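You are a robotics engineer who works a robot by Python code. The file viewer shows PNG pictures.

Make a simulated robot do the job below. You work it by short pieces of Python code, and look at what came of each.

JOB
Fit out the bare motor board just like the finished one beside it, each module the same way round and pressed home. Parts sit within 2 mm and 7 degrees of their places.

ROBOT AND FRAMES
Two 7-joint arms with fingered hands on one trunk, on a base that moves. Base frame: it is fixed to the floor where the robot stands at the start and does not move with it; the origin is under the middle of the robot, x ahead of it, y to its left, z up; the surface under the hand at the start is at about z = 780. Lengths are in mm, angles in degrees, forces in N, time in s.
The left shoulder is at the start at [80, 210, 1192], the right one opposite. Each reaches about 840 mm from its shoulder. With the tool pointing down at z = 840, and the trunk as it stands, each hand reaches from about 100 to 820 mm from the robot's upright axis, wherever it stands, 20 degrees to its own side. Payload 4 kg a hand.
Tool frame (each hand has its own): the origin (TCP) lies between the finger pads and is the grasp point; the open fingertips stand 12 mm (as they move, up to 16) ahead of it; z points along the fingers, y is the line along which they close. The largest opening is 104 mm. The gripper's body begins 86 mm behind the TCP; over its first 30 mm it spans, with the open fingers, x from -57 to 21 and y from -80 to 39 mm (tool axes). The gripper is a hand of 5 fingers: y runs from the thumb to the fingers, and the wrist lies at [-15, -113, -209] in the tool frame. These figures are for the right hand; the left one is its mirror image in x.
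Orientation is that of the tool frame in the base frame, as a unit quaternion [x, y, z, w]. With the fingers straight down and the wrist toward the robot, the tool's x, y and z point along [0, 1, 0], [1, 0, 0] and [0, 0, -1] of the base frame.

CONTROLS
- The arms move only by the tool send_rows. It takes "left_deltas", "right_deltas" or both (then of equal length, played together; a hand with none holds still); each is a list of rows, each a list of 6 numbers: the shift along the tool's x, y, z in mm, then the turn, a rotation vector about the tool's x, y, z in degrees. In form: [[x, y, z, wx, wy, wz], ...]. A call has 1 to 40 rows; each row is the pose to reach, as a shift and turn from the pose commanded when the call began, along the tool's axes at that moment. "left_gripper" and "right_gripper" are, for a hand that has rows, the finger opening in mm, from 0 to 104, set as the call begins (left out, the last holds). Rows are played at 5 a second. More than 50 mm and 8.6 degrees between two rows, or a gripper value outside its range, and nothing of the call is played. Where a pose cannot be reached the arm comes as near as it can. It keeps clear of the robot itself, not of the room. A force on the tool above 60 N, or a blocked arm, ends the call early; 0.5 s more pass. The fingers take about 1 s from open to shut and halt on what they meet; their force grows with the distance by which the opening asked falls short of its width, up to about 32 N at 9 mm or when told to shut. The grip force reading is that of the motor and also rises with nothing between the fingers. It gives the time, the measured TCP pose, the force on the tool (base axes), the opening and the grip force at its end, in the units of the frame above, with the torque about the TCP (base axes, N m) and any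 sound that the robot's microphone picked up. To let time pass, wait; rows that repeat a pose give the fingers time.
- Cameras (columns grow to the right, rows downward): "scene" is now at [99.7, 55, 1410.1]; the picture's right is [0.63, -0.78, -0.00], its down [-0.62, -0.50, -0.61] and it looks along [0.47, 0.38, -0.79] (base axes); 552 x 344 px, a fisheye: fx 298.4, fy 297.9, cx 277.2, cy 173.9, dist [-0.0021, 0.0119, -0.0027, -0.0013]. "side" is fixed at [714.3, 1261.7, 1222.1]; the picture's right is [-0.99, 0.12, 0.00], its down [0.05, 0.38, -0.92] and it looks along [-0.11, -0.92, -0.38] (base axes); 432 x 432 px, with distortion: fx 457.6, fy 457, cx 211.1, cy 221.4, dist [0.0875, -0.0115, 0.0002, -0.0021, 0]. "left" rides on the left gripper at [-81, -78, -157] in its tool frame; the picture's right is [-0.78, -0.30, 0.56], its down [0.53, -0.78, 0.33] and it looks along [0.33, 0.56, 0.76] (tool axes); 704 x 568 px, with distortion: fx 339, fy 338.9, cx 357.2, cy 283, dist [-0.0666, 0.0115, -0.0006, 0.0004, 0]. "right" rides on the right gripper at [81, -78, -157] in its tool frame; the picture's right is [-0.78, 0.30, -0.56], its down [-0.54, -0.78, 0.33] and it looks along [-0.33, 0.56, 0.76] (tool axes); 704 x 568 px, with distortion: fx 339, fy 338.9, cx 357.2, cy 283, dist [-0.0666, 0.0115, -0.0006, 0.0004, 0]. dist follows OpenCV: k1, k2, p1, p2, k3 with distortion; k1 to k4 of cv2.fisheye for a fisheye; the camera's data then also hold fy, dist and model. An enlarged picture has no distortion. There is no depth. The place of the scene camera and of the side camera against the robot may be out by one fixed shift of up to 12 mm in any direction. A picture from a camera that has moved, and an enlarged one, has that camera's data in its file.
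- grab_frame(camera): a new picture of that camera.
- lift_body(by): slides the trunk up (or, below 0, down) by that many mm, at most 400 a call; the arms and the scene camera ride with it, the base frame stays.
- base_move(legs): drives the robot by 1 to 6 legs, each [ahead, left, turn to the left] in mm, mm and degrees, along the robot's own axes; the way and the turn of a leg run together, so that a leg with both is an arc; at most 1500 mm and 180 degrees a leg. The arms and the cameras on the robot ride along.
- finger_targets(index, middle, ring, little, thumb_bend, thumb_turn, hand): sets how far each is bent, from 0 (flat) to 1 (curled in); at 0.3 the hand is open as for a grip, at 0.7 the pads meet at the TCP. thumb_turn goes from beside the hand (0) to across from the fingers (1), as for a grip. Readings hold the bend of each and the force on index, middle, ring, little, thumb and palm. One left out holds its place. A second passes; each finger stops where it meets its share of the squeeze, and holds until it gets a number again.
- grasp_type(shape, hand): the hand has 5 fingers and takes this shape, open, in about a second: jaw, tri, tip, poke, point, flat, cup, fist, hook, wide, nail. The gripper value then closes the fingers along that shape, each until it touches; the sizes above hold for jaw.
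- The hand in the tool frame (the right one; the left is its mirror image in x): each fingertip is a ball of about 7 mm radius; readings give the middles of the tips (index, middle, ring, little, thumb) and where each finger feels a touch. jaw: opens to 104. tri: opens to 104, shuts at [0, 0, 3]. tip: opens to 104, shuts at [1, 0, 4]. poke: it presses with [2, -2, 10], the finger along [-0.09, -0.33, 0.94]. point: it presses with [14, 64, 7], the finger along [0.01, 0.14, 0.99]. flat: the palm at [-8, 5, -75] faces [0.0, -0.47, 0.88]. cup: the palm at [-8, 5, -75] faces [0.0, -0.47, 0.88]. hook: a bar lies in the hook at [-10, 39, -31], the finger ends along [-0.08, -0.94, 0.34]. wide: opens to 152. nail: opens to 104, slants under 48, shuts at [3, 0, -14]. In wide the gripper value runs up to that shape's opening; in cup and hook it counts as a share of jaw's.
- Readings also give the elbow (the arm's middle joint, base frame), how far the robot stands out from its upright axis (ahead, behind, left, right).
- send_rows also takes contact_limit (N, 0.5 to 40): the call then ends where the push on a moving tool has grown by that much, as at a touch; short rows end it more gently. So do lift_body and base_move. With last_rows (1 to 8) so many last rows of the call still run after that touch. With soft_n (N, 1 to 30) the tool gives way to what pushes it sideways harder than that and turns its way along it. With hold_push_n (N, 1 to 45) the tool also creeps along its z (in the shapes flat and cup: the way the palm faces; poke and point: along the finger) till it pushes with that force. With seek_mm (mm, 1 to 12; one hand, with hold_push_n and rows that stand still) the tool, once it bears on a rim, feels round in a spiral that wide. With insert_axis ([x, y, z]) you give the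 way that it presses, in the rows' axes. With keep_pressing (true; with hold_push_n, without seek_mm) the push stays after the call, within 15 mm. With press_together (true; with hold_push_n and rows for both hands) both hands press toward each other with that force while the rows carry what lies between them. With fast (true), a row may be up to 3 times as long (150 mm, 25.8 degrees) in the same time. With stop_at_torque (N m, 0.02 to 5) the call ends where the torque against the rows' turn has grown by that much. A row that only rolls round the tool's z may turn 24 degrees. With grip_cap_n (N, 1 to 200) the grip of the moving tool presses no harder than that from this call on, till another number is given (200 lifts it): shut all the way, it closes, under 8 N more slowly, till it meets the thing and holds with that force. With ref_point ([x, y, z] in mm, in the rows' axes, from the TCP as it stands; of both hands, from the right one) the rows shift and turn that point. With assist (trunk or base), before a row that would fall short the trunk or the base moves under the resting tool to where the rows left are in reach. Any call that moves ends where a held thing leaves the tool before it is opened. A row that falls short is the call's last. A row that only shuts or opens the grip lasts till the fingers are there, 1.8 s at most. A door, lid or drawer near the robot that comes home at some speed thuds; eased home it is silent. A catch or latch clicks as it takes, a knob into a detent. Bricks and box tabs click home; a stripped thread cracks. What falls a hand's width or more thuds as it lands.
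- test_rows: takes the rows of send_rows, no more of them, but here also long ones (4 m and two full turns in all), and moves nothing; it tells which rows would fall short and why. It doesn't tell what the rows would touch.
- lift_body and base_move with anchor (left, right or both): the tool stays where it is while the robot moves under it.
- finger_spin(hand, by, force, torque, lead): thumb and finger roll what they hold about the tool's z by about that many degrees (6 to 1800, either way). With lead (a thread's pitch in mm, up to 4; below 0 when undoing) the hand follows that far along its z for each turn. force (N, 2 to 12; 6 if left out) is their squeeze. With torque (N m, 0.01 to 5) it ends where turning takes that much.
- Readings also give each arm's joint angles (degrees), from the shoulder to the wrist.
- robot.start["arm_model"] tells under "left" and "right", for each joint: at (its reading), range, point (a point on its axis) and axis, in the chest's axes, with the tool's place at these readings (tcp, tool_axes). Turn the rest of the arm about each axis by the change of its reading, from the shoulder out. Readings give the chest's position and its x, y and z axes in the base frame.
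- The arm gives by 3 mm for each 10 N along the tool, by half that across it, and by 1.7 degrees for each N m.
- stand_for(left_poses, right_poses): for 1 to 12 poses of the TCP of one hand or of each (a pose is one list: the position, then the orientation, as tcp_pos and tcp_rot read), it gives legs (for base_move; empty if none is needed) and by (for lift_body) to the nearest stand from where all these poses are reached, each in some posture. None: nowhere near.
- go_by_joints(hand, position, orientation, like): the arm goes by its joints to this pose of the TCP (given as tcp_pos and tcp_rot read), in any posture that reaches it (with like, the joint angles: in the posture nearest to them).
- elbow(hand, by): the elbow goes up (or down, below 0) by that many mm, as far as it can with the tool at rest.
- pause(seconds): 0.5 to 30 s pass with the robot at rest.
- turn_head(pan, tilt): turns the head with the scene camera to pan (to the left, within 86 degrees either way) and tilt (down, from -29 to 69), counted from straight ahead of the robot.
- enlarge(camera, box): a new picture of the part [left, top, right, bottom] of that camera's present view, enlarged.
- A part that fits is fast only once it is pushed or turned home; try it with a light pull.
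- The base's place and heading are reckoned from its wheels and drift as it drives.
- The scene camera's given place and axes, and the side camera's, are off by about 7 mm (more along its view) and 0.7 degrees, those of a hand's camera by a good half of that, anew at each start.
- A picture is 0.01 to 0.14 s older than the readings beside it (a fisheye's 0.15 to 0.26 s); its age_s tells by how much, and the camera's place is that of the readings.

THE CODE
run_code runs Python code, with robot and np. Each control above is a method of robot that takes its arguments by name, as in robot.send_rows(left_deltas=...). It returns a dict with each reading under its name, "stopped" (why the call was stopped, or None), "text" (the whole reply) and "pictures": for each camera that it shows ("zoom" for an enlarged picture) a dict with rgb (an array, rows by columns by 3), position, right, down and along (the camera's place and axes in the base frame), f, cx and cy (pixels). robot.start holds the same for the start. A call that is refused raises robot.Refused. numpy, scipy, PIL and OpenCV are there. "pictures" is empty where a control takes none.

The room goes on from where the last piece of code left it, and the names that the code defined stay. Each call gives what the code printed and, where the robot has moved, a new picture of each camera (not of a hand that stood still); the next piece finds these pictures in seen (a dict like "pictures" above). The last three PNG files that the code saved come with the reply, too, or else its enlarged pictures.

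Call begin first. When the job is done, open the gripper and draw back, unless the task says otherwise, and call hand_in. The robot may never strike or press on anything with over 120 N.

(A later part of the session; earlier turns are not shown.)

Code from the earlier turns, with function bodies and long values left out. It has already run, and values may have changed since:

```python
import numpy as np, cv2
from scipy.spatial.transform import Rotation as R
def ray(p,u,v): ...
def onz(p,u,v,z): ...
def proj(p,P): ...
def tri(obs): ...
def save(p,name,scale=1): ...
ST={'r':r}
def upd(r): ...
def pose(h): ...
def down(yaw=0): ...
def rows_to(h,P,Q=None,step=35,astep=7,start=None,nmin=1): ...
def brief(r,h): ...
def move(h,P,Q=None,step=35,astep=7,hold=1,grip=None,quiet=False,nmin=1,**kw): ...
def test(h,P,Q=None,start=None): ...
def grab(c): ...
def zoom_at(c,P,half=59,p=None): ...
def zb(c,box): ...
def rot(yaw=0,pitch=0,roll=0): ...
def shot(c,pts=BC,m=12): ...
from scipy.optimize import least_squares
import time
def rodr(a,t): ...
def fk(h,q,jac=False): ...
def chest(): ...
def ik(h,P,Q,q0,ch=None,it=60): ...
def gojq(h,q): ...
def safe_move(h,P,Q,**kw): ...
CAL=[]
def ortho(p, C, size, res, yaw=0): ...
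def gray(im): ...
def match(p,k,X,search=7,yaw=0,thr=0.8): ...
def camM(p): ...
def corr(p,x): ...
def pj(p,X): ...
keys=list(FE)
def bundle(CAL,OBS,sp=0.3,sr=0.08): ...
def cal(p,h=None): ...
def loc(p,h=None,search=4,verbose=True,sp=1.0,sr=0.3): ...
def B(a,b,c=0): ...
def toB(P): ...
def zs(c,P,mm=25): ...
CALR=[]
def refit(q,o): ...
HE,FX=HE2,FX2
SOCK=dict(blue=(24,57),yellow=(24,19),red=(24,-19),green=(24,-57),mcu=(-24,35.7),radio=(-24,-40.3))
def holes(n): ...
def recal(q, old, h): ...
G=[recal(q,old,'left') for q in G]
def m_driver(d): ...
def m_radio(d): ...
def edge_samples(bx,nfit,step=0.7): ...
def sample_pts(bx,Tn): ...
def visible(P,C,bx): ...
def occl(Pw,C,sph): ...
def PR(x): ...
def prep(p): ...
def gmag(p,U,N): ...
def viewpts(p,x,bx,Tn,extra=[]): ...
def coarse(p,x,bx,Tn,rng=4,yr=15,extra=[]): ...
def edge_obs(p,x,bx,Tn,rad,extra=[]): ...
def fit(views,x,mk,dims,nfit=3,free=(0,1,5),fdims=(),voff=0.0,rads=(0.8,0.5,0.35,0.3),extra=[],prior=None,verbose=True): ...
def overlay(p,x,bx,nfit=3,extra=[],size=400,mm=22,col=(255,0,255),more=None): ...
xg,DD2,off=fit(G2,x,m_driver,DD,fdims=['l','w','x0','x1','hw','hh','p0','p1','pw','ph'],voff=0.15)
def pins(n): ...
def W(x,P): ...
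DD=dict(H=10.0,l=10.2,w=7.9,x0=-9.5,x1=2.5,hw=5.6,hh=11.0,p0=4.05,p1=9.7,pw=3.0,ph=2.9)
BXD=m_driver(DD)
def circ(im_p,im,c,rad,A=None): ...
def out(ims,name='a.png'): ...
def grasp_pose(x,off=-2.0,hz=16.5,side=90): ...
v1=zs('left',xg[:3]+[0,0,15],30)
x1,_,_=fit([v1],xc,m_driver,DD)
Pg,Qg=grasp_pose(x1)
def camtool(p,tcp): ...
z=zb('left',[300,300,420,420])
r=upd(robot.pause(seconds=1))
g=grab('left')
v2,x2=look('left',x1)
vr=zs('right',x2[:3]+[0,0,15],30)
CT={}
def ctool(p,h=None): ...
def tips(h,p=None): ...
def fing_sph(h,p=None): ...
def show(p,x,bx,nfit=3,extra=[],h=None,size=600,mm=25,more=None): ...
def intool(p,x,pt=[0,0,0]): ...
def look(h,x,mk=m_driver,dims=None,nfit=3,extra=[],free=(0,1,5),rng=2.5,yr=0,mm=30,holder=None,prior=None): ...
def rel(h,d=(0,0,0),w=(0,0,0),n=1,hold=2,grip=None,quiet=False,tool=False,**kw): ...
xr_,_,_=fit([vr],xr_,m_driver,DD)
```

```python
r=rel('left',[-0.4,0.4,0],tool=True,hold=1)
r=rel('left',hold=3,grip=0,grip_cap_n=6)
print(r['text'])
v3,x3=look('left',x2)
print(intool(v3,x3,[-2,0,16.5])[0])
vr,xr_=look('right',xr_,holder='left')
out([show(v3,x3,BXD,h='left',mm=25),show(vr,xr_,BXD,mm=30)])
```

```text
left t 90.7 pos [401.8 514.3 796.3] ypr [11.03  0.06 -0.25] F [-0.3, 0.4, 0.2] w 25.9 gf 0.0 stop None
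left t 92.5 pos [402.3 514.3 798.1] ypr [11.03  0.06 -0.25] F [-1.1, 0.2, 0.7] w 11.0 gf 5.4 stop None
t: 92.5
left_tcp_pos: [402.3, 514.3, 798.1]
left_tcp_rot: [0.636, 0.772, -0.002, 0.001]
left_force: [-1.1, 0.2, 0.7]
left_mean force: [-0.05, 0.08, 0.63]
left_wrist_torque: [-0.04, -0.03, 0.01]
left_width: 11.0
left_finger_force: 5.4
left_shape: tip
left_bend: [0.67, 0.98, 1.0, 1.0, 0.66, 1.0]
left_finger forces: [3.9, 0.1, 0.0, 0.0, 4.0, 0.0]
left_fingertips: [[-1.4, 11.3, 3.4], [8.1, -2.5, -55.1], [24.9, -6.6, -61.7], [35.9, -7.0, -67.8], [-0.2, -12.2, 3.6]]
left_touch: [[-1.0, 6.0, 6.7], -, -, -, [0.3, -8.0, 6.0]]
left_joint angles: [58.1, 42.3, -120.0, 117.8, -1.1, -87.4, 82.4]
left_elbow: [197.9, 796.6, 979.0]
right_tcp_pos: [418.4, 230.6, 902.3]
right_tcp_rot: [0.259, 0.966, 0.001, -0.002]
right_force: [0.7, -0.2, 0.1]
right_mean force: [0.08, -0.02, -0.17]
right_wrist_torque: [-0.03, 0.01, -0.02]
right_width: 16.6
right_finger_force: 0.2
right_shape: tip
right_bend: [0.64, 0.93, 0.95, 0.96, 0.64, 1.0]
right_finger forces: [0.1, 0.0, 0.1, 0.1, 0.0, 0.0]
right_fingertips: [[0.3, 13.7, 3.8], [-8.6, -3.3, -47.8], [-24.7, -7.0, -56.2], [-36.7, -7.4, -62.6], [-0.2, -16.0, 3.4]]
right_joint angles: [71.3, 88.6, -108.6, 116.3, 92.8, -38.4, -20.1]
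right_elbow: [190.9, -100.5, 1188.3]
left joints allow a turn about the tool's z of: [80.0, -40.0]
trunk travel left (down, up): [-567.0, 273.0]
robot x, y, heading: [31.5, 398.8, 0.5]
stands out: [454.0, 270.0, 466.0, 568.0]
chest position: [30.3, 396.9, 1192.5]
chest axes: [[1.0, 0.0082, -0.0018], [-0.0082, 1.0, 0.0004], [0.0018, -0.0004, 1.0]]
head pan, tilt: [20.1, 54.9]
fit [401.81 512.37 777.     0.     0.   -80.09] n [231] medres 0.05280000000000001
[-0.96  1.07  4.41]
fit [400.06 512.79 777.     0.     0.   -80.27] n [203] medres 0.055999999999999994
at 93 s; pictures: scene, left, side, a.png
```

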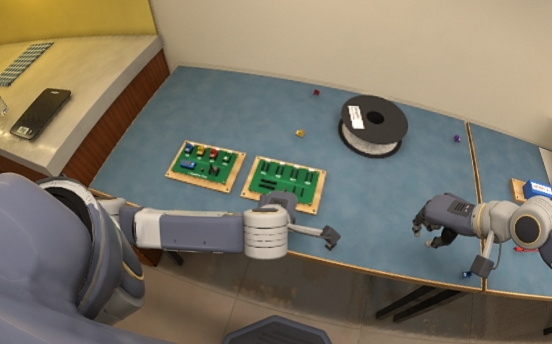

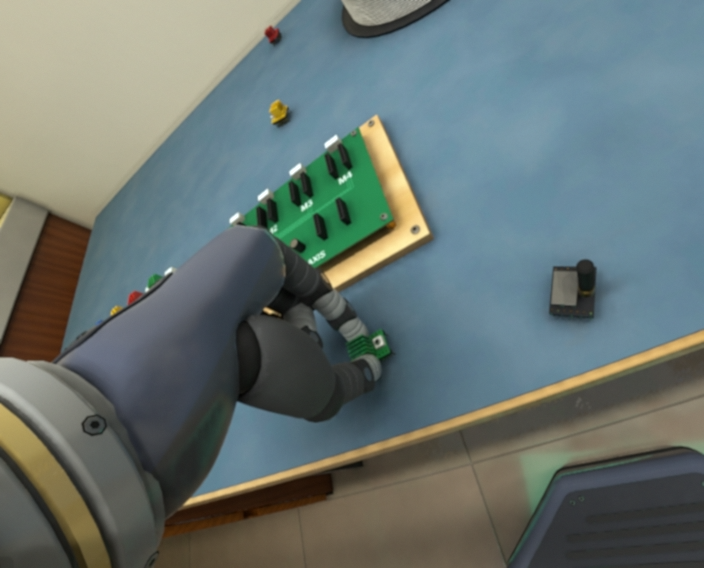

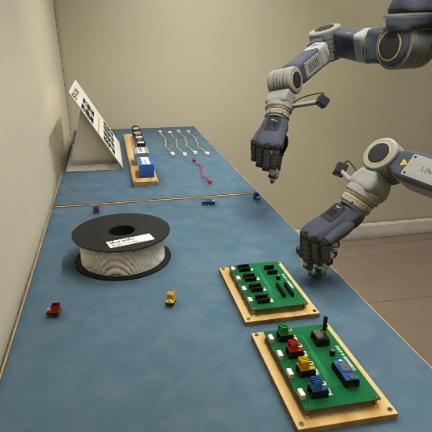

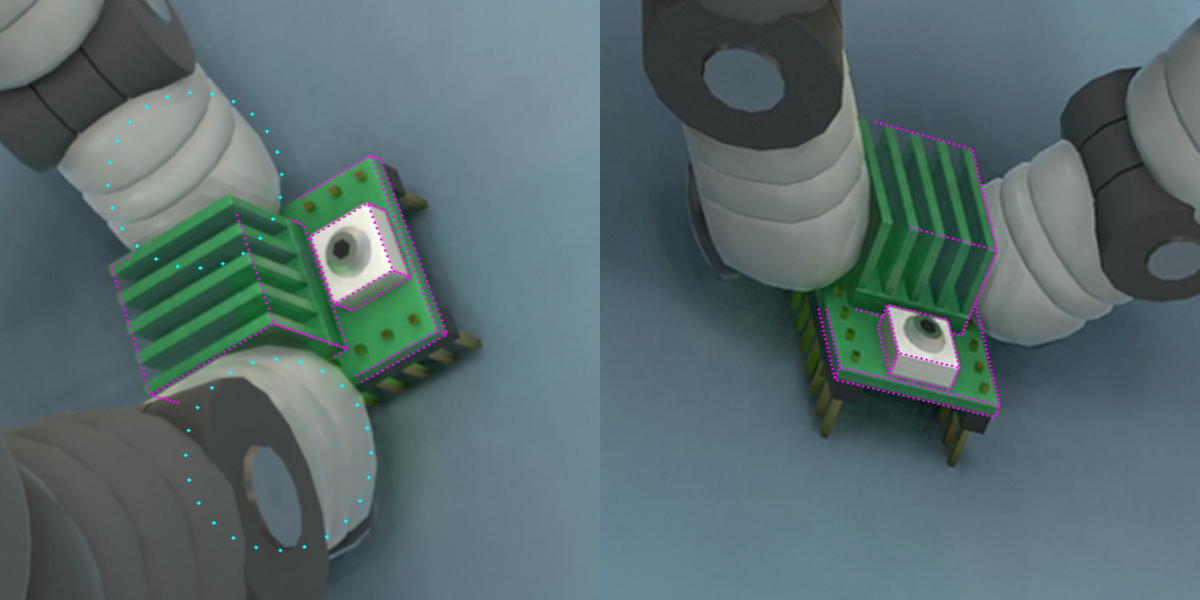

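```python
r=rel('left',hold=3,grip=0,grip_cap_n=16)
print(r['left_finger forces'],r['left_fingertips'],r['left_touch'])
r=rel('left',[0,0,24],n=3)
r=rel('left',[0,0,40],n=2)
print(r['left_finger forces'],r['left_fingertips'],r['left_touch'])
def fromtool(PQ,tt):
    P,Q=PQ; t,Rm=tt; return np.r_[P+Q.apply(t),(Q*Rm).as_euler('xyz',degrees=True)]
HT=intool(v3,x3)
def look_held(h,HT,mk=m_driver,dims=None,nfit=3,extra=[],mm=25,rng=1.5):
    dims=dims or DD; bx=mk(dims)
    v=zs(h,W(fromtool(pose(h),HT),[0,0,12]),mm); v['sph']=fing_sph(h,v); x=fromtool(ctool(v),HT)
    xc,s=coarse(v,x,bx,edge_samples(bx,nfit),rng,2.5,extra)
    x1,_,_=fit([v],xc,mk,dims,nfit=nfit,extra=extra,free=range(6),prior=(x,np.array([3,3,.3,5,5,5])),rads=(0.8,0.6,0.4,0.3,0.3))
    return v,x1
v4,x4=look_held('left',HT); HT=intool(v4,x4); print(HT[0],HT[1].as_euler('xyz',degrees=True))
out([show(v4,x4,BXD,h='left',mm=22)])
```

```text
left t 93.4 pos [402.3 514.3 798.2] ypr [11.03  0.06 -0.25] F [0.4, 0.2, 0.8] w 11.4 gf 4.3 stop None
[3.7, 0.0, 0.0, 0.1, 3.9, 0.1] [[-1.4, 11.3, 3.4], [8.4, -3.2, -52.1], [25.0, -6.2, -61.0], [37.7, -6.6, -65.8], [-0.2, -12.2, 3.6]] [[-1.0, 7.2, 6.7], None, None, None, [-0.6, -6.7, 4.6]]
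left t 94.5 pos [401.4 514.1 822.7] ypr [11.03  0.06 -0.25] F [-0.1, 0.0, 0.3] w 11.3 gf 5.3 stop None
left t 95.4 pos [402.2 512.1 862.8] ypr [11.03  0.06 -0.25] F [-0.4, 0.2, -0.2] w 11.3 gf 5.2 stop None
[3.8, 0.1, 0.0, 0.1, 3.6, 0.0] [[-1.4, 11.3, 3.4], [8.4, -3.2, -52.1], [25.0, -6.2, -61.0], [37.7, -6.6, -65.8], [-0.2, -12.2, 3.6]] [[-0.6, 5.1, 5.2], None, None, None, [0.1, -7.0, 5.0]]
fit [403.38 510.33 842.38  -0.21   0.32 -80.58] n [230] medres 0.064
[-2.98  1.14 20.83] [ 179.7    -0.42 -178.41]
at 95 s; pictures: scene, left, side, a.png
```

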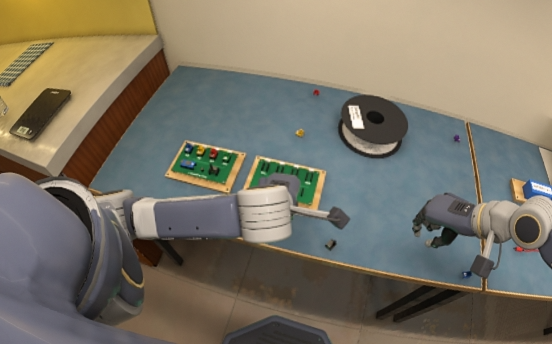

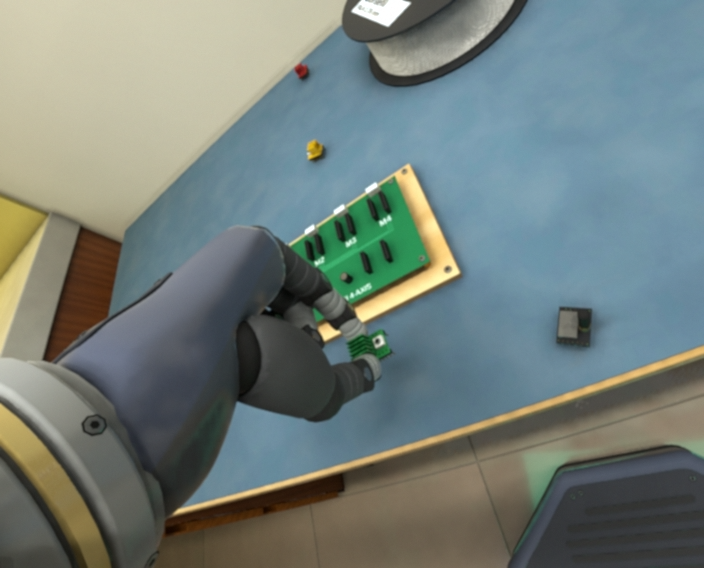

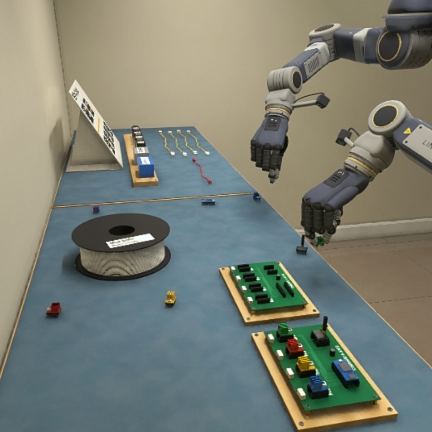

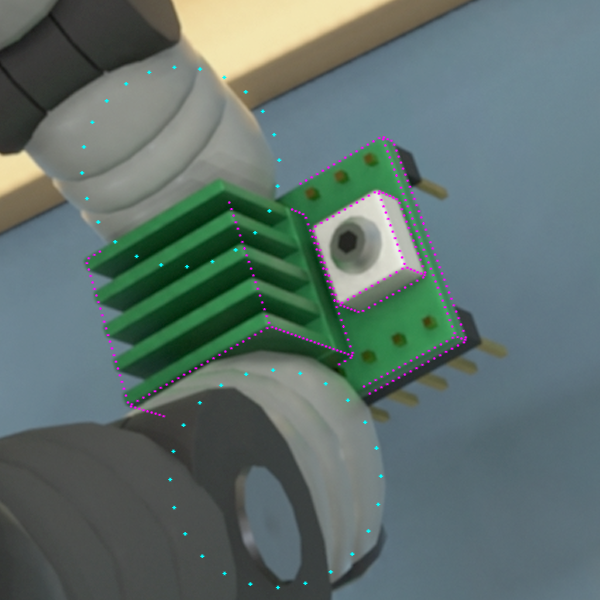

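```python
BYS=4.72
def sock_pose(n,dz=0):
    yaw=BYS+(90 if n=='mcu' else 180)
    return np.r_[B(*SOCK[n],dz),0,0,yaw]
def tool_for(x,HT):
    t,M=PR(x); Q=R.from_matrix(M)*HT[1].inv(); return t-Q.apply(HT[0]),Q
def board_corr(h,verbose=True):
    z=shot(h); q=cal(z)
    o={k:match(q,k,FX[k],5) for k in keys}; o={k:v[0] for k,v in o.items() if v is not None}
    X=np.array([FX[k] for k in o]); U=np.array(list(o.values()))
    s=least_squares(lambda x: np.r_[((pj(corr(q,x),X)-U)/0.15).ravel(),x/np.array([1.2]*3+[0.25]*3)],np.zeros(6),loss='soft_l1')
    if verbose: print(h,'board',list(o),'dx',s.x,'res',np.abs(pj(corr(q,s.x),X)-U).max().round(2))
    return s.x
def bview(h,P,mm=25,holder=None):
    dx=board_corr(h); v=corr(zs(h,P,mm),dx)
    if holder: v['sph']=fing_sph(holder,v)
    return v
P,Q=tool_for(sock_pose('green',15),HT); print(P)
r=safe_move('left',[480,520,880],rot(-40),step=25)
r=safe_move('left',P+[0,0,20],Q,step=25)
r=safe_move('left',P,Q,step=10,hold=2)
print(r['left_joint angles'])
r=safe_move('right',[440,320,880],rot(20),hold=2)
```

```text
[547.07 504.43 844.8 ]
left t 97.7 pos [480.2 521.6 879.4] ypr [-39.95   0.1    0.21] F [0.0, -0.9, 1.1] w 9.0 gf 12.9 stop None
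left t 99.8 pos [546.9 505.5 863.7] ypr [-83.69   0.1   -0.24] F [-0.2, -0.5, 0.9] w 6.2 gf 16.1 stop None
left t 100.8 pos [546.8 504.6 844.9] ypr [-83.57   0.78  -0.39] F [-0.6, 0.6, 1.0] w 7.2 gf 16.3 stop None
[38.8, 67.6, -88.9, 71.7, 100.4, -62.6, -59.7]
right t 103.2 pos [441.7 319.4 877.8] ypr [19.79  0.07 -0.09] F [-0.3, 0.3, 0.1] w 16.6 gf 0.1 stop None
at 103 s; pictures: scene, right, left, side
```

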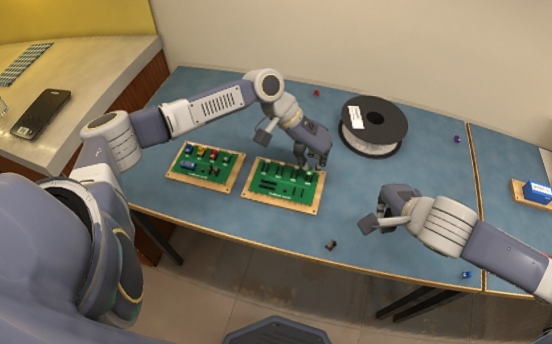

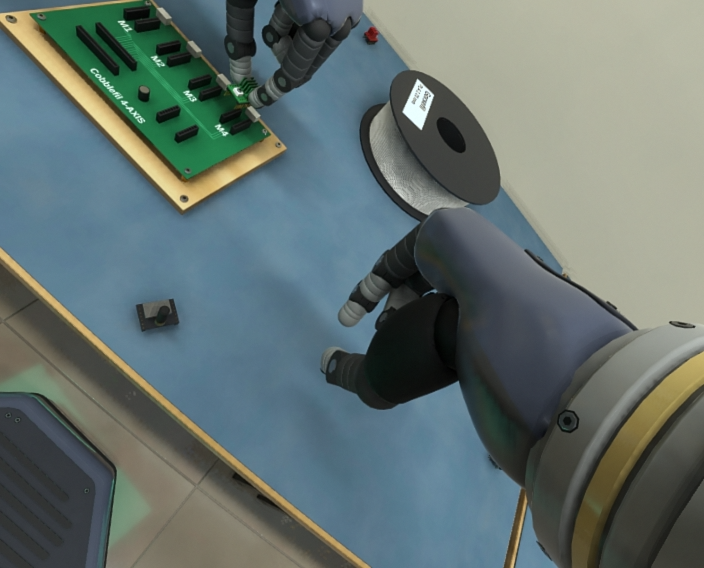

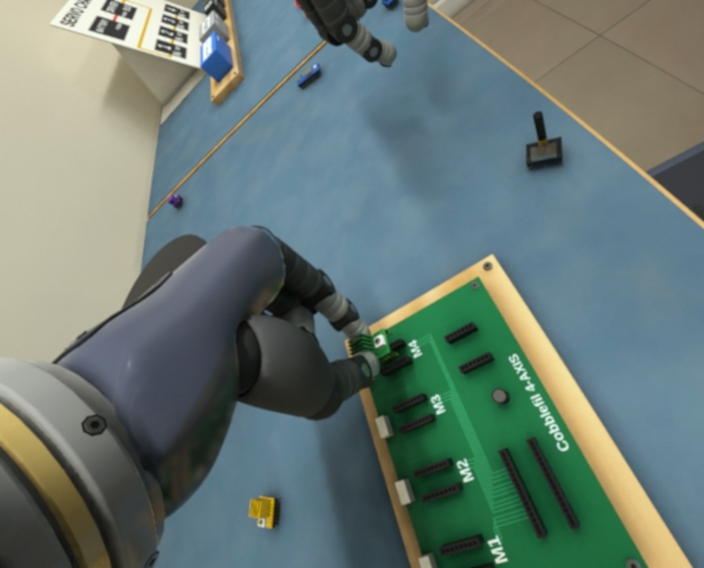

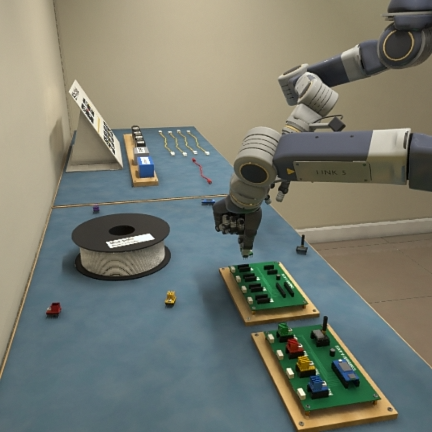

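```python
def sock_pts(n): return np.array([B(a,b) for a,b in holes(n)])
def measure(n,x0,holder,mk=m_driver,dims=None,nfit=3,extra=[],cams=('left','right'),rng=3,mm=22,pic=True,yr=5):
    dims=dims or DD; bx=mk(dims); Tn=edge_samples(bx,nfit); V=[];obs=[];yw=[]
    for c in cams:
        v=bview(c,W(x0,[0,0,5]),mm+4,holder if c==holder else None); V.append(v)
    PQ=ctool(V[cams.index(holder)]) if holder in cams else None
    for v in V:
        if 'sph' not in v and PQ is not None: v['sph']=V[cams.index(holder)]['sph']
        xc,s=coarse(v,x0,bx,Tn,rng,yr,extra); obs.append((v,*pj(v,W(xc,[0,0,12]))[0])); yw.append(xc[5])
    X,e=tri(obs); x=np.array(x0,float); x[5]=np.mean(yw); x[:3]+=X-W(x,[0,0,12]); 
    x,_,off=fit(V,x,mk,dims,nfit=nfit,extra=extra,free=range(6),rads=(1.0,0.7,0.5,0.4,0.3,0.3),voff=0.02)
    sp=sock_pose(n); d=toB(x[:3])-toB(sp[:3]); w=(R.from_matrix(PR(x)[1])*R.from_matrix(PR(sp)[1]).inv()).as_rotvec(degrees=True)
    print('tri err',np.round(e,2),'offset (a,b,z)',d,'rot',w,'voff',off.ravel())
    if pic: out([show(v,x,bx,nfit,extra,mm=mm,size=700,more=sock_pts(n)) for v in V])
    return x,V,PQ
x0=fromtool(pose('left'),HT)
xm,V,PQ=measure('green',x0,'left')
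HT=intool(V[0],xm); print(HT[0],HT[1].as_euler('xyz',degrees=True)); print(ST['r']['left_fingertips'],ST['r']['left_finger forces'],ST['r']['left_touch'])
```

```text
left board ['M1', 'M2', 'M3', 'M4', 'Cob', 'AX', 's3', 'w3'] dx [ 1.43 -0.58 -0.16 -0.05  0.13  0.02] res 0.07
right board ['M1', 'M2', 'M3', 'M4', 'Cob', 'AX', 's4', 'w3'] dx [-0.22 -1.08 -0.9  -0.03 -0.1  -0.02] res 0.53
fit [ 541.2   503.94  825.75   -5.71   -3.5  -177.95] n [167, 129] medres 0.0808
tri err [0.91 0.91] offset (a,b,z) [-2.79  1.31 16.75] rot [ 5.49  3.83 -2.84] voff [-0.17  0.01 -0.02  0.17 -0.01  0.02]
[-4.22 -0.24 19.92] [ 173.88    2.71 -175.6 ]
[[-1.8, 9.3, 4.6], [8.4, -2.5, -57.9], [25.4, -5.6, -64.9], [37.4, -5.4, -71.5], [0.3, -9.4, 1.9]] [14.5, 0.0, 0.0, 0.0, 14.5, 0.0] [[-1.6, 6.7, 3.7], None, None, None, [0.4, -5.3, 2.8]]
at 103 s; pictures: a.png
```

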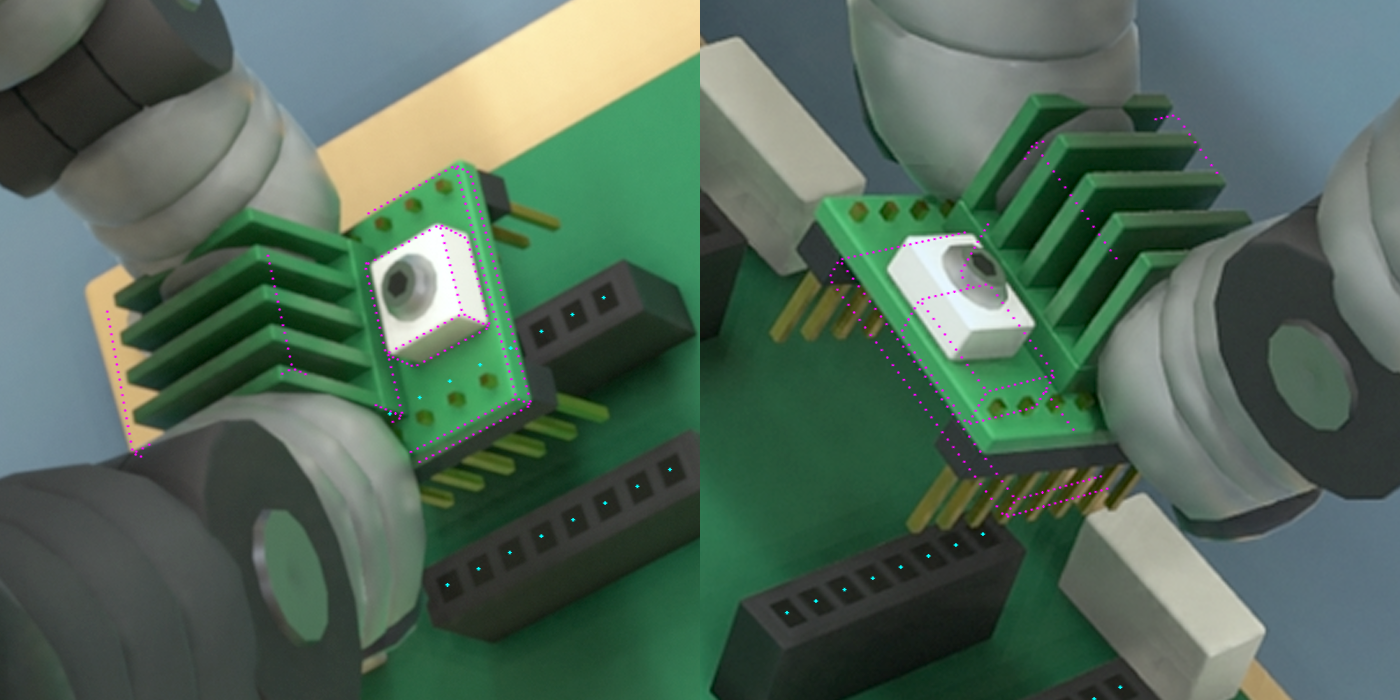

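```python
def m_driver(d):
    H=d['H']; bx=[(-d['l'],d['l'],-d['w'],d['w'],H-1.6,H),(d['p0'],d['p1'],-d['pw'],d['pw'],H,H+d['ph'])]
    pit=(2*d['hw']-d['ft'])/4
    for i in range(5): bx.append((d['x0'],d['x1'],(i-2)*pit-d['ft']/2,(i-2)*pit+d['ft']/2,H+d['hb'],H+d['hh']))
    bx.append((d['x0'],d['x1'],-d['hw'],d['hw'],H,H+d['hb']))
    for s in(-1,1): bx.append((-10.16,10.16,s*6.35-1.27,s*6.35+1.27,H-4.1,H-1.6))
    return bx
DD.update(ft=1.2,hb=2.0); NF=10
_,DDn,_=fit([G[3],G[4]],xg,m_driver,DD,nfit=NF,fdims=['ft','hb','hw','hh'],voff=0.2,rads=(0.5,0.4,0.3,0.3)); print(DDn)
DD.update(ft=DDn['ft'],hb=DDn['hb'],hw=DDn['hw']); BXD=m_driver(DD)
def shift_search(p,x,bx,Tn,rng,extra=[],st=0.3):
    prep(p); P,U,N,vis,sc=viewpts(p,x,bx,Tn,extra); g=np.arange(-rng,rng+.01,st)*sc; dx,dy=np.meshgrid(g,g); sh=np.stack([dx.ravel(),dy.ravel()],1)
    s=np.sqrt(gmag(p,U[vis][None]+sh[:,None],np.broadcast_to(N[vis][None],(len(sh),vis.sum(),2)))).mean(1); i=s.argmax()
    return s[i],pj(p,W(x,[0,0,12]))[0]+sh[i]
def global_fit(V,x0,bx,nfit,extra=[],rng=4,ar=12,ast=6):
    Tn=edge_samples(bx,nfit,1.2); c0=W(x0,[0,0,12]); M0=R.from_matrix(PR(x0)[1]); res=[]
    def ev(w,c,rng):
        x=np.r_[0,0,0,(R.from_rotvec(w,degrees=True)*M0).as_euler('xyz',degrees=True)]; x[:3]=c-W(x,[0,0,12])
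        ss=[shift_search(v,x,bx,Tn,rng,extra) for v in V]
        if len(V)>1: X,e=tri([(v,*s[1]) for v,s in zip(V,ss)])
        else:
            o,d=ray(V[0],*ss[0][1]); X=o+d*((c-o)@d); e=[0]
        x[:3]+=X-c
        return np.mean([s[0] for s in ss])-0.03*max(e),tuple(w),x
    A=np.arange(-ar,ar+.1,ast)
    res=sorted([ev([a,b,c],c0,rng) for a in A for b in A for c in A],key=lambda t:-t[0])
    s,w,x=res[0]
    if ar>0:
        A=np.array([-.5,0,.5])*ast
        s,w,x=max([ev(np.array(w)+[a,b,c],W(x,[0,0,12]),1.5) for a in A for b in A for c in A],key=lambda t:t[0])
    return x,s
def report(n,x):
    sp=sock_pose(n); d=toB(x[:3])-toB(sp[:3]); w=(R.from_matrix(PR(x)[1])*R.from_matrix(PR(sp)[1]).inv()).as_rotvec(degrees=True)
    print('offset (a,b,z)',d,'rot',w); return d,w
t0=time.time()
x,s=global_fit(V,x0,BXD,NF); print(x,s,time.time()-t0)
xm,_,off=fit(V,x,m_driver,DD,nfit=NF,free=range(6),rads=(0.6,0.5,0.4,0.3,0.3),voff=0.02); report('green',xm); print(off)
out([show(v,xm,BXD,NF,mm=22,size=700,more=np.vstack([sock_pts('green'),W(xm,pins('d')+[0,0,.4])])) for v in V])
```

```text
fit [403.06 511.86 777.     0.     0.   -79.02] n [705, 693] medres 0.027200000000000002
{'H': 10.0, 'l': 10.2, 'w': 7.9, 'x0': -9.5, 'x1': 2.5, 'hw': np.float64(5.636454959432311), 'hh': np.float64(11.027646675164732), 'p0': 4.05, 'p1': 9.7, 'pw': 3.0, 'ph': 2.9, 'ft': np.float64(0.9602709471777376), 'hb': np.float64(2.1742396764230327)}
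[539.17 503.26 826.22  -3.42 -12.27 179.19] 0.9123460850875224 8.27477502822876
fit [539.6  503.95 825.81  -5.06 -11.67 180.54] n [379, 304] medres 0.0472
offset (a,b,z) [-4.38  1.45 16.81] rot [ 4.51 11.88 -4.68]
[[-0.65  0.01 -0.02]
 [ 0.65 -0.01  0.02]]
at 103 s; pictures: a.png
```

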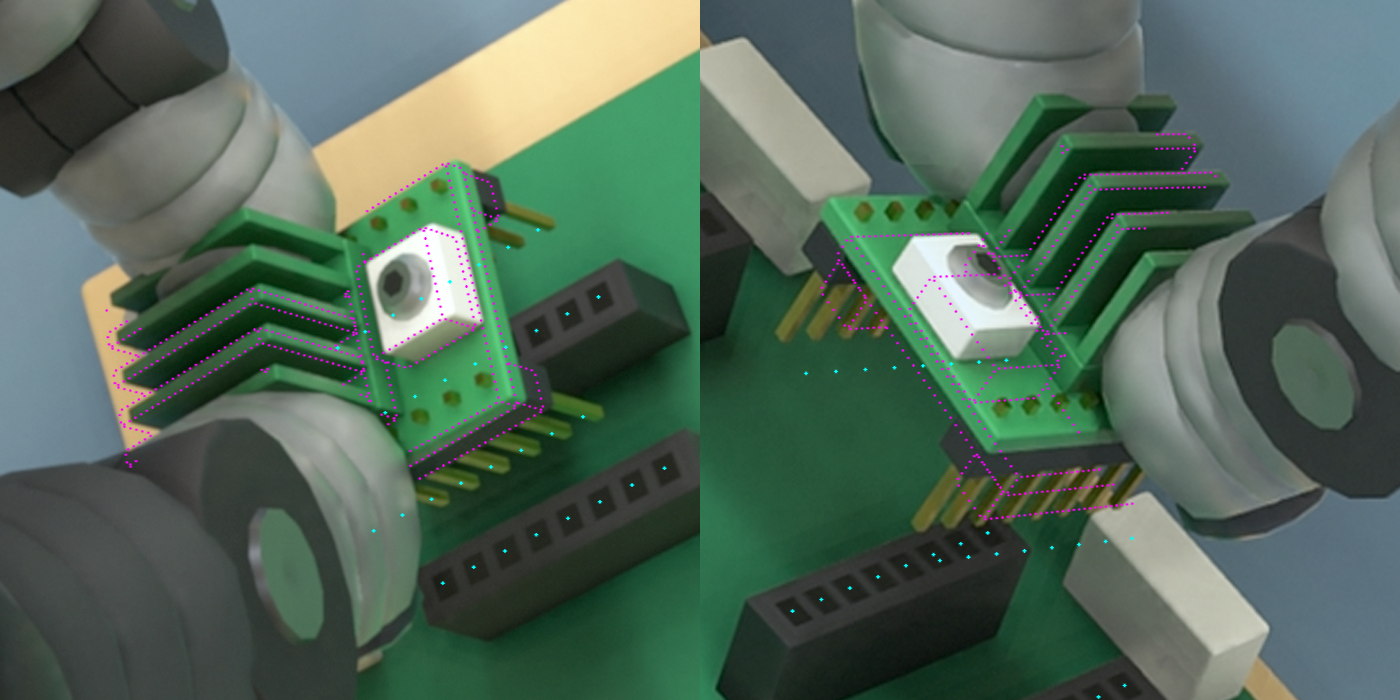

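```python
def unov(p,x,uv,size=700,mm=22):
    t,M=PR(x); sc=p['f']/((t-p['position'])@p['along']); c=pj(p,t+M@[0,0,10])[0]; k=size/(2*mm*sc); return (np.array(uv,float)-size/2)/k+c
def pnp(V,pts,x0):
    s=least_squares(lambda x:np.concatenate([(pj(v,W(x,[a for a,b in P]))-np.array([b for a,b in P])).ravel() for v,P in zip(V,pts)]),x0); print('pnp',s.x,np.abs(s.fun).max()); return s.x
pl=[((10.2,7.9,10),(452,162)),((10.2,-7.9,10),(510,402)),((8.89,6.35,.4),(553,226)),((8.89,-6.35,.4),(600,414)),((2.5,5.6,21),(243,209)),((-9.5,5.6,21),(111,298))]
pr_=[((10.2,-7.9,10),(126,198)),((10.2,7.9,10),(293,447)),((8.89,-6.35,.4),(81,338)),((8.89,6.35,.4),(217,528)),((2.5,-5.6,21),(336,95)),((-9.5,-5.6,21),(472,96))]
x=pnp(V,[[(a,unov(v,xm,b)) for a,b in P] for v,P in zip(V,(pl,pr_))],xm)
xm,_,off=fit(V,x,m_driver,DD,nfit=NF,free=range(6),rads=(0.5,0.4,0.3,0.3),voff=0.02); report('green',xm); print(off)
out([show(v,xm,BXD,NF,mm=22,size=700,more=np.vstack([sock_pts('green'),W(xm,pins('d')+[0,0,.4])])) for v in V])
HT=intool(V[0],xm); print(HT[0],HT[1].as_euler('xyz',degrees=True)); 
P_,Q_=ctool(V[0]); t,M=PR(xm); print('tips in module',(tips('left',V[0])[[0,4]]-t)@M)
```

```text
pnp [537.8  505.09 827.71  -5.43 -12.72 180.9 ] 2.7491776308626754
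fit [538.29 505.07 827.64  -5.31 -11.88 180.85] n [431, 400] medres 0.0576
offset (a,b,z) [-5.59  2.68 18.64] rot [ 4.71 12.11 -4.41]
[[-0.26 -0.31 -0.08]
 [ 0.26  0.31  0.08]]
[-7.01 -1.68 18.06] [ 174.25   11.09 -174.47]
tips in module [[ -3.54   8.93  15.38]
 [ -3.3  -10.06  16.18]]
at 103 s; pictures: a.png
```

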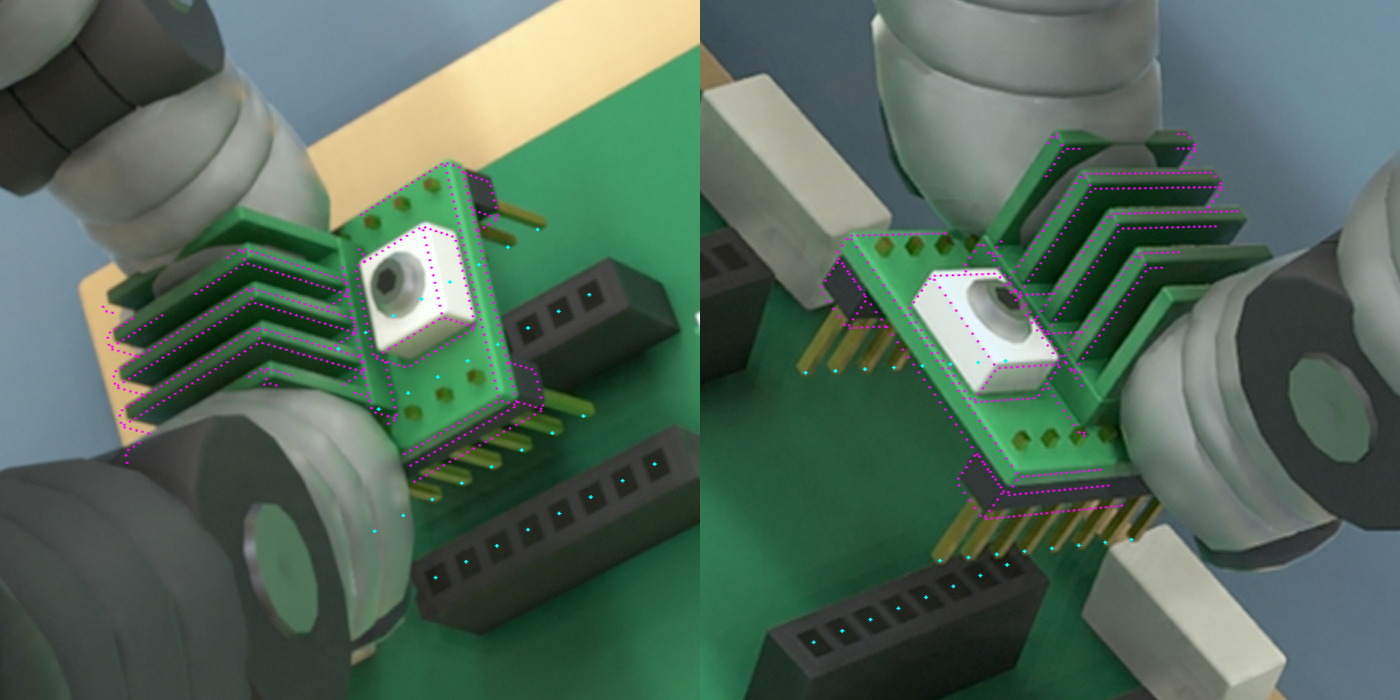

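```python
ims=[];obs=[]
for v in V:
    x,s=global_fit([v],xm,BXD,NF,rng=1.5,ar=3,ast=3)
    x,_,_=fit([v],x,m_driver,DD,nfit=NF,free=range(6),rads=(0.4,0.3,0.3,0.25),prior=(xm,np.array([1,1,1,10,10,10]))); report('green',x)
    ims.append(show(v,x,BXD,NF,mm=22,size=700,more=np.vstack([sock_pts('green'),W(x,pins('d')+[0,0,.4])]))); obs.append((v,*pj(v,W(x,[0,0,12]))[0]))
print(tri(obs)); print(V[0]['position'],V[1]['position'])
out(ims)
```

```text
fit [ 538.95  504.03  825.82   -5.3   -11.55 -179.27] n [383] medres 0.0368
offset (a,b,z) [-5.02  1.59 16.82] rot [ 4.73 11.78 -4.51]
fit [ 540.17  506.54  826.02   -5.15  -12.25 -178.84] n [329] medres 0.0352
offset (a,b,z) [-3.61  3.99 17.02] rot [ 4.5  12.49 -4.1 ]
(array([540.26, 503.92, 840.  ]), [0.13328833280723765, 0.1332883328070878])
[ 455.75  574.84 1007.41] [ 338.81  364.27 1041.43]
at 103 s; pictures: a.png
```

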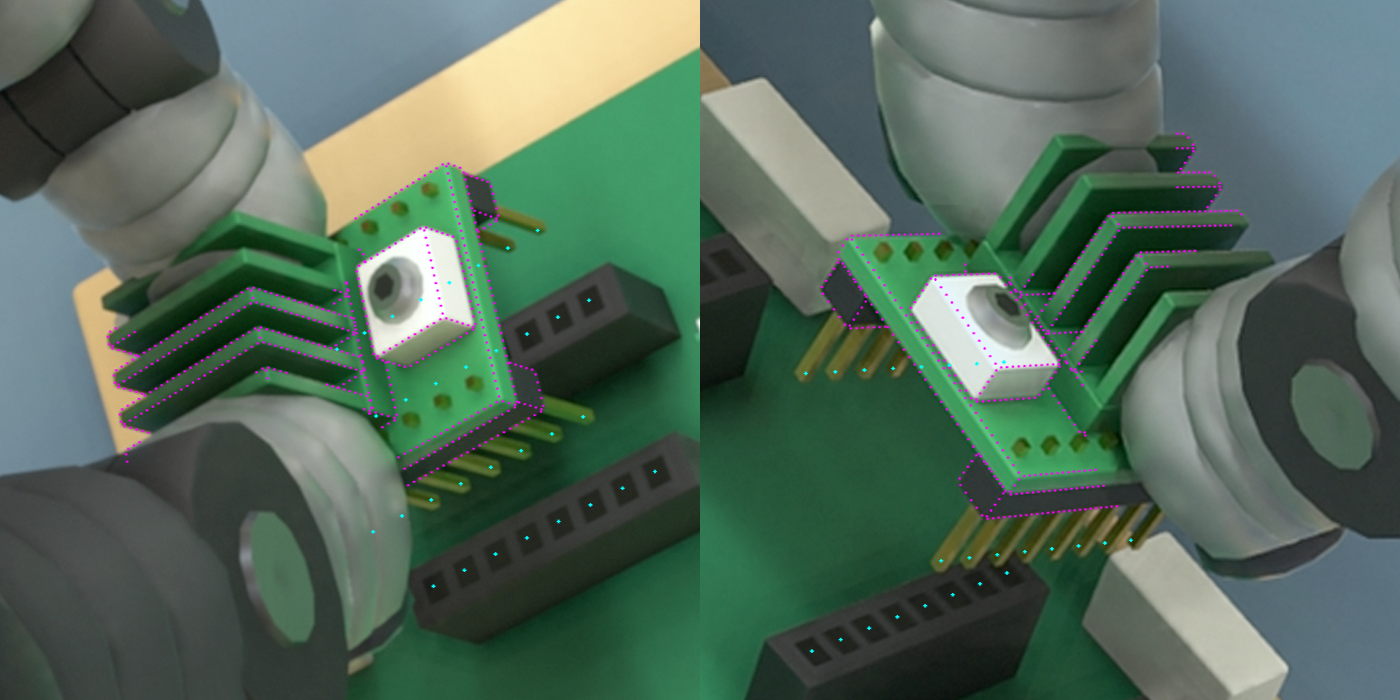

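```python
def sepfit(V,x0,mk,dims,nfit,extra=[],rng=3,ar=0,ast=3):
    bx=mk(dims); xs=[];obs=[]
    for v in V:
        x,s=global_fit([v],x0,bx,nfit,extra,rng=rng,ar=ar,ast=ast)
        x,_,_=fit([v],x,mk,dims,nfit=nfit,extra=extra,free=range(6),rads=(0.6,0.4,0.3,0.3,0.25),prior=(x,np.array([1,1,1,10,10,10])),verbose=False)
        xs.append(x); obs.append((v,*pj(v,W(x,[0,0,10]))[0]))
    Rs=R.from_matrix([PR(x)[1] for x in xs]); Rm=Rs.mean()
    if len(V)>1: X,e=tri(obs)
    else: X,e=W(xs[0],[0,0,10]),[0]
    print('tri err',np.round(e,2),'rot spread',np.round((Rs*Rm.inv()).as_rotvec(degrees=True)[0],2))
    return np.r_[X-Rm.apply([0,0,10]),Rm.as_euler('xyz',degrees=True)],xs
def measure(n,x0,holder,mk=m_driver,dims=None,nfit=None,extra=[],cams=('left','right'),rng=3,mm=22,ar=0,ast=3):
    dims=dims or DD; nfit=nfit or NF; bx=mk(dims)
    V=[bview(c,W(x0,[0,0,5]),mm+4,holder if c==holder else None) for c in cams]
    if holder in cams:
        for v in V: v['sph']=V[cams.index(holder)]['sph']
    x,xs=sepfit(V,x0,mk,dims,nfit,extra,rng,ar,ast); report(n,x)
    out([show(v,x,bx,nfit,extra,mm=mm,size=700,more=np.vstack([sock_pts(n),W(x,pins(n))])) for v in V])
    return x,V
xm,_=sepfit(V,xm,m_driver,DD,NF); report('green',xm)
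r=rel('left',hold=3,grip_cap_n=8)
r=upd(robot.pause(seconds=2)); brief(r,'left'); print(r['left_fingertips'],r['left_finger forces'],r['left_touch'])
xm,V=measure('green',xm,'left',ar=6,ast=6)
```

```text
tri err [0.13 0.13] rot spread [ 0.07 -0.3  -0.21]
offset (a,b,z) [-6.09  2.63 19.32] rot [ 4.64 12.07 -4.32]
left t 104.4 pos [545.8 502.8 845.5] ypr [-83.57   0.78  -0.39] F [-0.4, -0.2, -0.5] w 8.4 gf 8.5 stop None
left t 106.4 pos [545.8 502.8 845.5] ypr [-83.57   0.78  -0.39] F [0.5, 0.5, 0.2] w 7.5 gf 7.9 stop None
[[-0.9, 10.2, 4.2], [8.4, -2.5, -57.9], [25.4, -5.6, -64.9], [37.4, -5.4, -71.5], [-1.2, -12.3, 2.8]] [7.5, 0.0, 0.0, 0.0, 7.7, 0.1] [[-1.2, 5.2, 4.5], None, None, None, [-1.5, -5.9, 3.2]]
left board ['M1', 'M2', 'M3', 'M4', 'Cob', 'AX', 's3', 'w3'] dx [ 1.53 -0.63 -0.13 -0.04  0.12  0.03] res 0.08
right board ['M1', 'M2', 'M3', 'M4', 'Cob', 'AX', 's4', 'w3'] dx [-0.36 -1.19 -0.93 -0.03 -0.1  -0.03] res 0.55
tri err [0.16 0.16] rot spread [ 0.19 -0.37 -0.35]
offset (a,b,z) [-6.22  1.9  19.06] rot [-0.42 11.73  0.67]
at 106 s; pictures: scene, side, a.png
```

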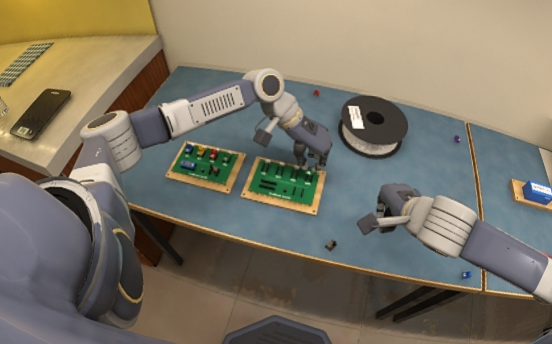

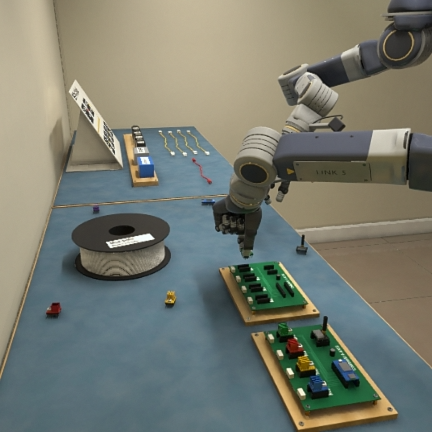

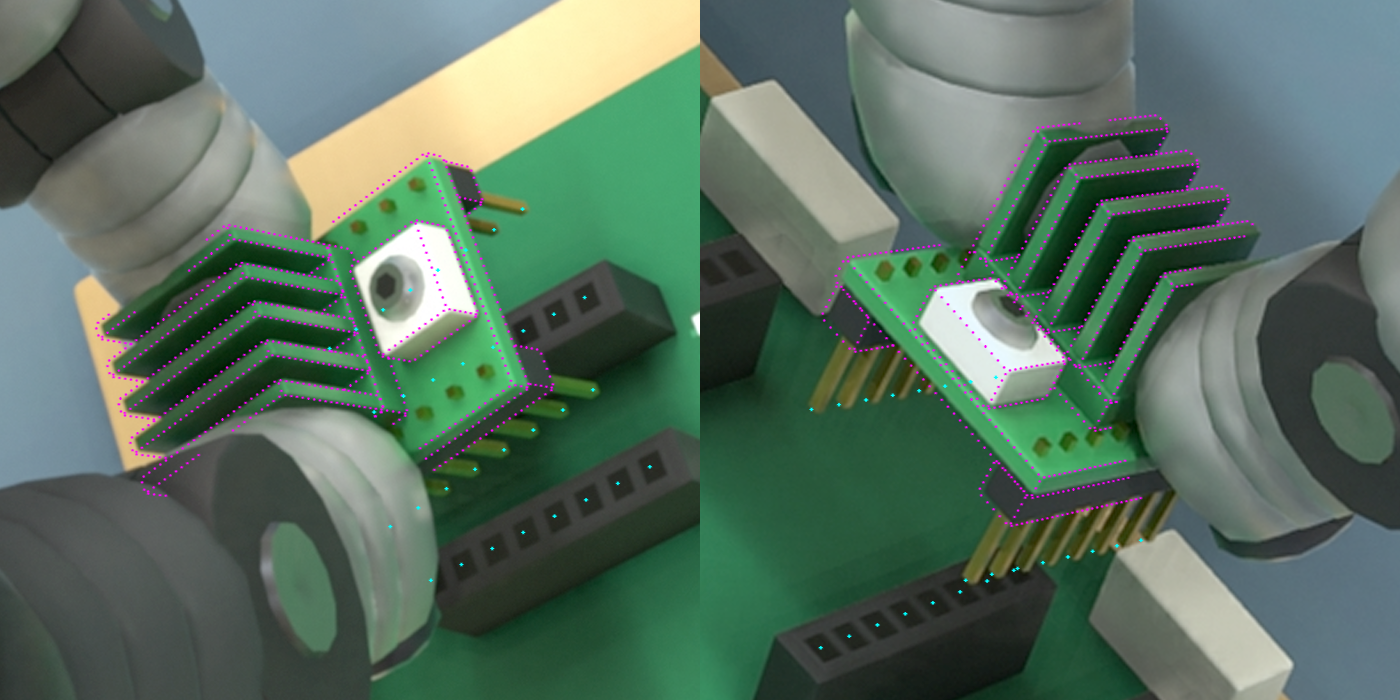

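```python
def correct(h,x,target,PQ,step=8,hold=2,**kw):
    P,Q=PQ; t,M=PR(x); t2,M2=PR(target); D=R.from_matrix(M2@M.T)
    P2=t2+D.apply(P-t); Q2=D*Q
    rows=rows_to(h,P2,Q2,step,4,start=(P,Q)); rows+=[rows[-1]]*hold
    r=upd(robot.send_rows(**{h+'_deltas':rows},**kw)); brief(r,h); return r
r=correct('left',xm,sock_pose('green',6),ctool(V[0]))
xm,V=measure('green',sock_pose('green',6),'left',ar=3,ast=3)
```

```text
left t 107.4 pos [548.3 501.7 832.5] ypr [-84.47 -11.15  -0.04] F [-0.2, -0.1, -1.3] w 9.3 gf 8.4 stop None
left board ['M1', 'M2', 'M3', 'M4', 'Cob', 'AX', 's3', 'w3'] dx [ 0.47  0.67 -1.62  0.   -0.08  0.07] res 0.26
right board ['M1', 'M2', 'M3', 'M4', 'Cob', 'AX', 's1', 's4', 'w3'] dx [-0.45 -1.02 -1.18 -0.01 -0.05 -0.02] res 0.57
tri err [0.12 0.12] rot spread [ 0.19  0.17 -0.03]
offset (a,b,z) [ 0.91 -0.69  5.91] rot [ 0.33 -0.59  0.4 ]
at 107 s; pictures: scene, left, side, a.png
```

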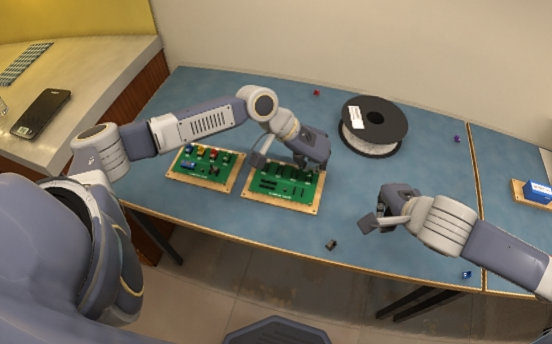

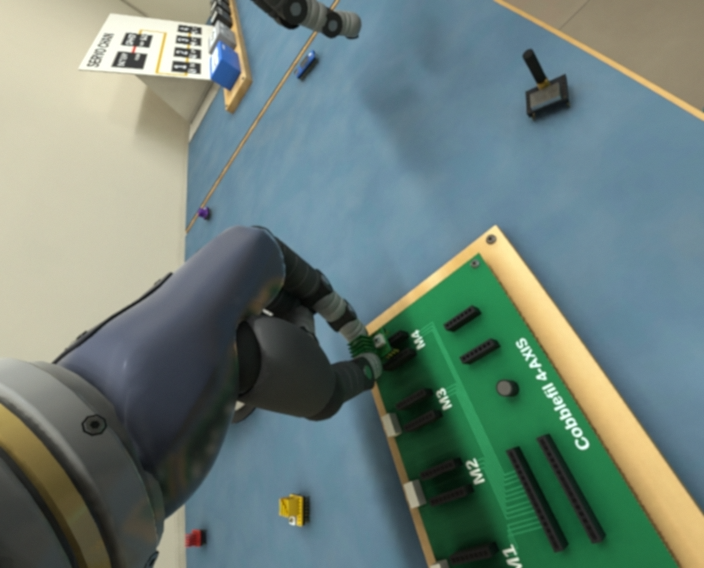

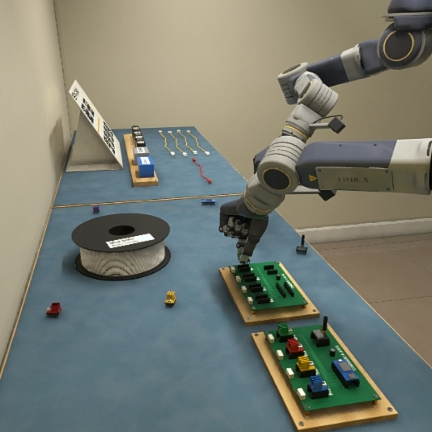

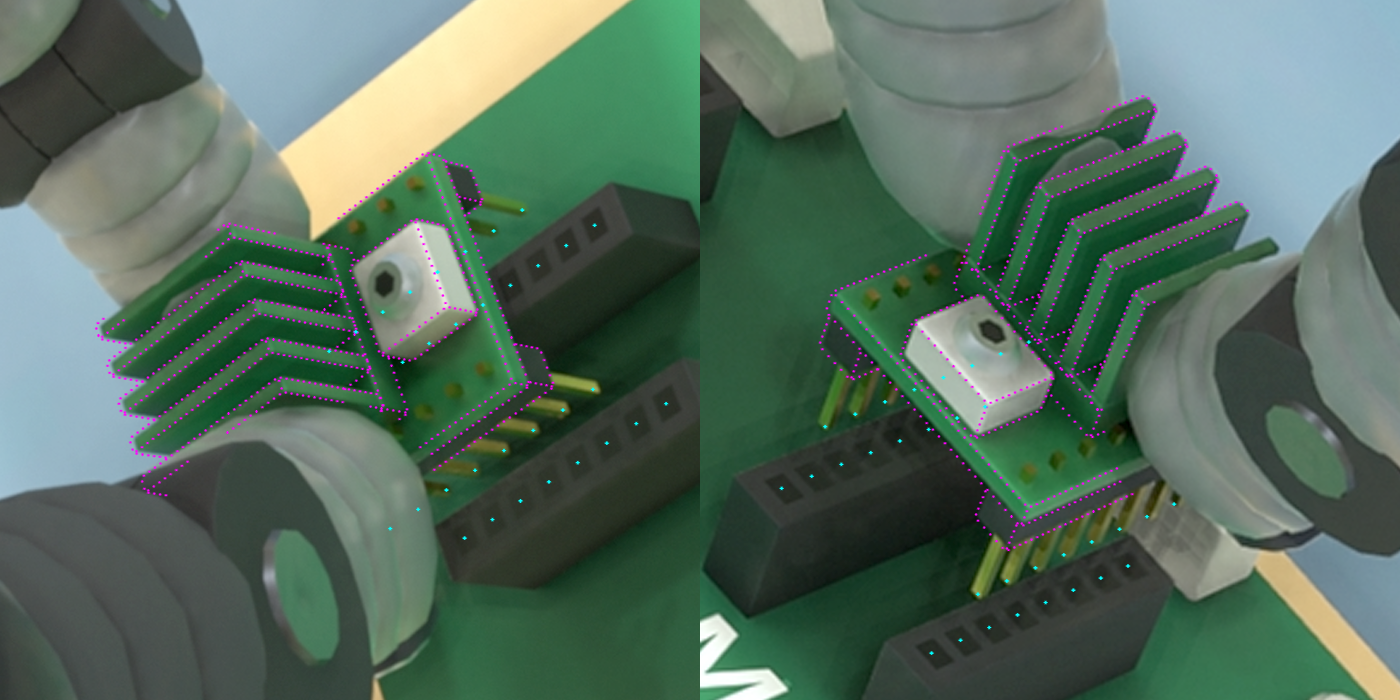

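```python
r=correct('left',xm,sock_pose('green',1.5),ctool(V[0]),step=3,hold=3)
xm,V=measure('green',sock_pose('green',1.5),'left',rng=2)
```

```text
left t 108.9 pos [547.8 502.5 827.3] ypr [-84.89 -10.49  -0.8 ] F [-0.3, 0.8, -0.9] w 9.3 gf 7.8 stop None
left board ['M2', 'M3', 'M4', 'Cob', 'AX', 's3', 'w3'] dx [ 0.36 -0.04 -0.35 -0.13 -0.02  0.06] res 0.3
right board ['M1', 'M2', 'M3', 'M4', 'Cob', 'AX', 's4', 'w3'] dx [-0.41 -1.15 -1.25 -0.06 -0.06 -0.02] res 0.79
tri err [0.1 0.1] rot spread [ 0.39  0.26 -0.04]
offset (a,b,z) [ 0.4  -0.09  0.7 ] rot [ 1.38  0.94 -1.56]
at 109 s; pictures: scene, left, side, a.png
```

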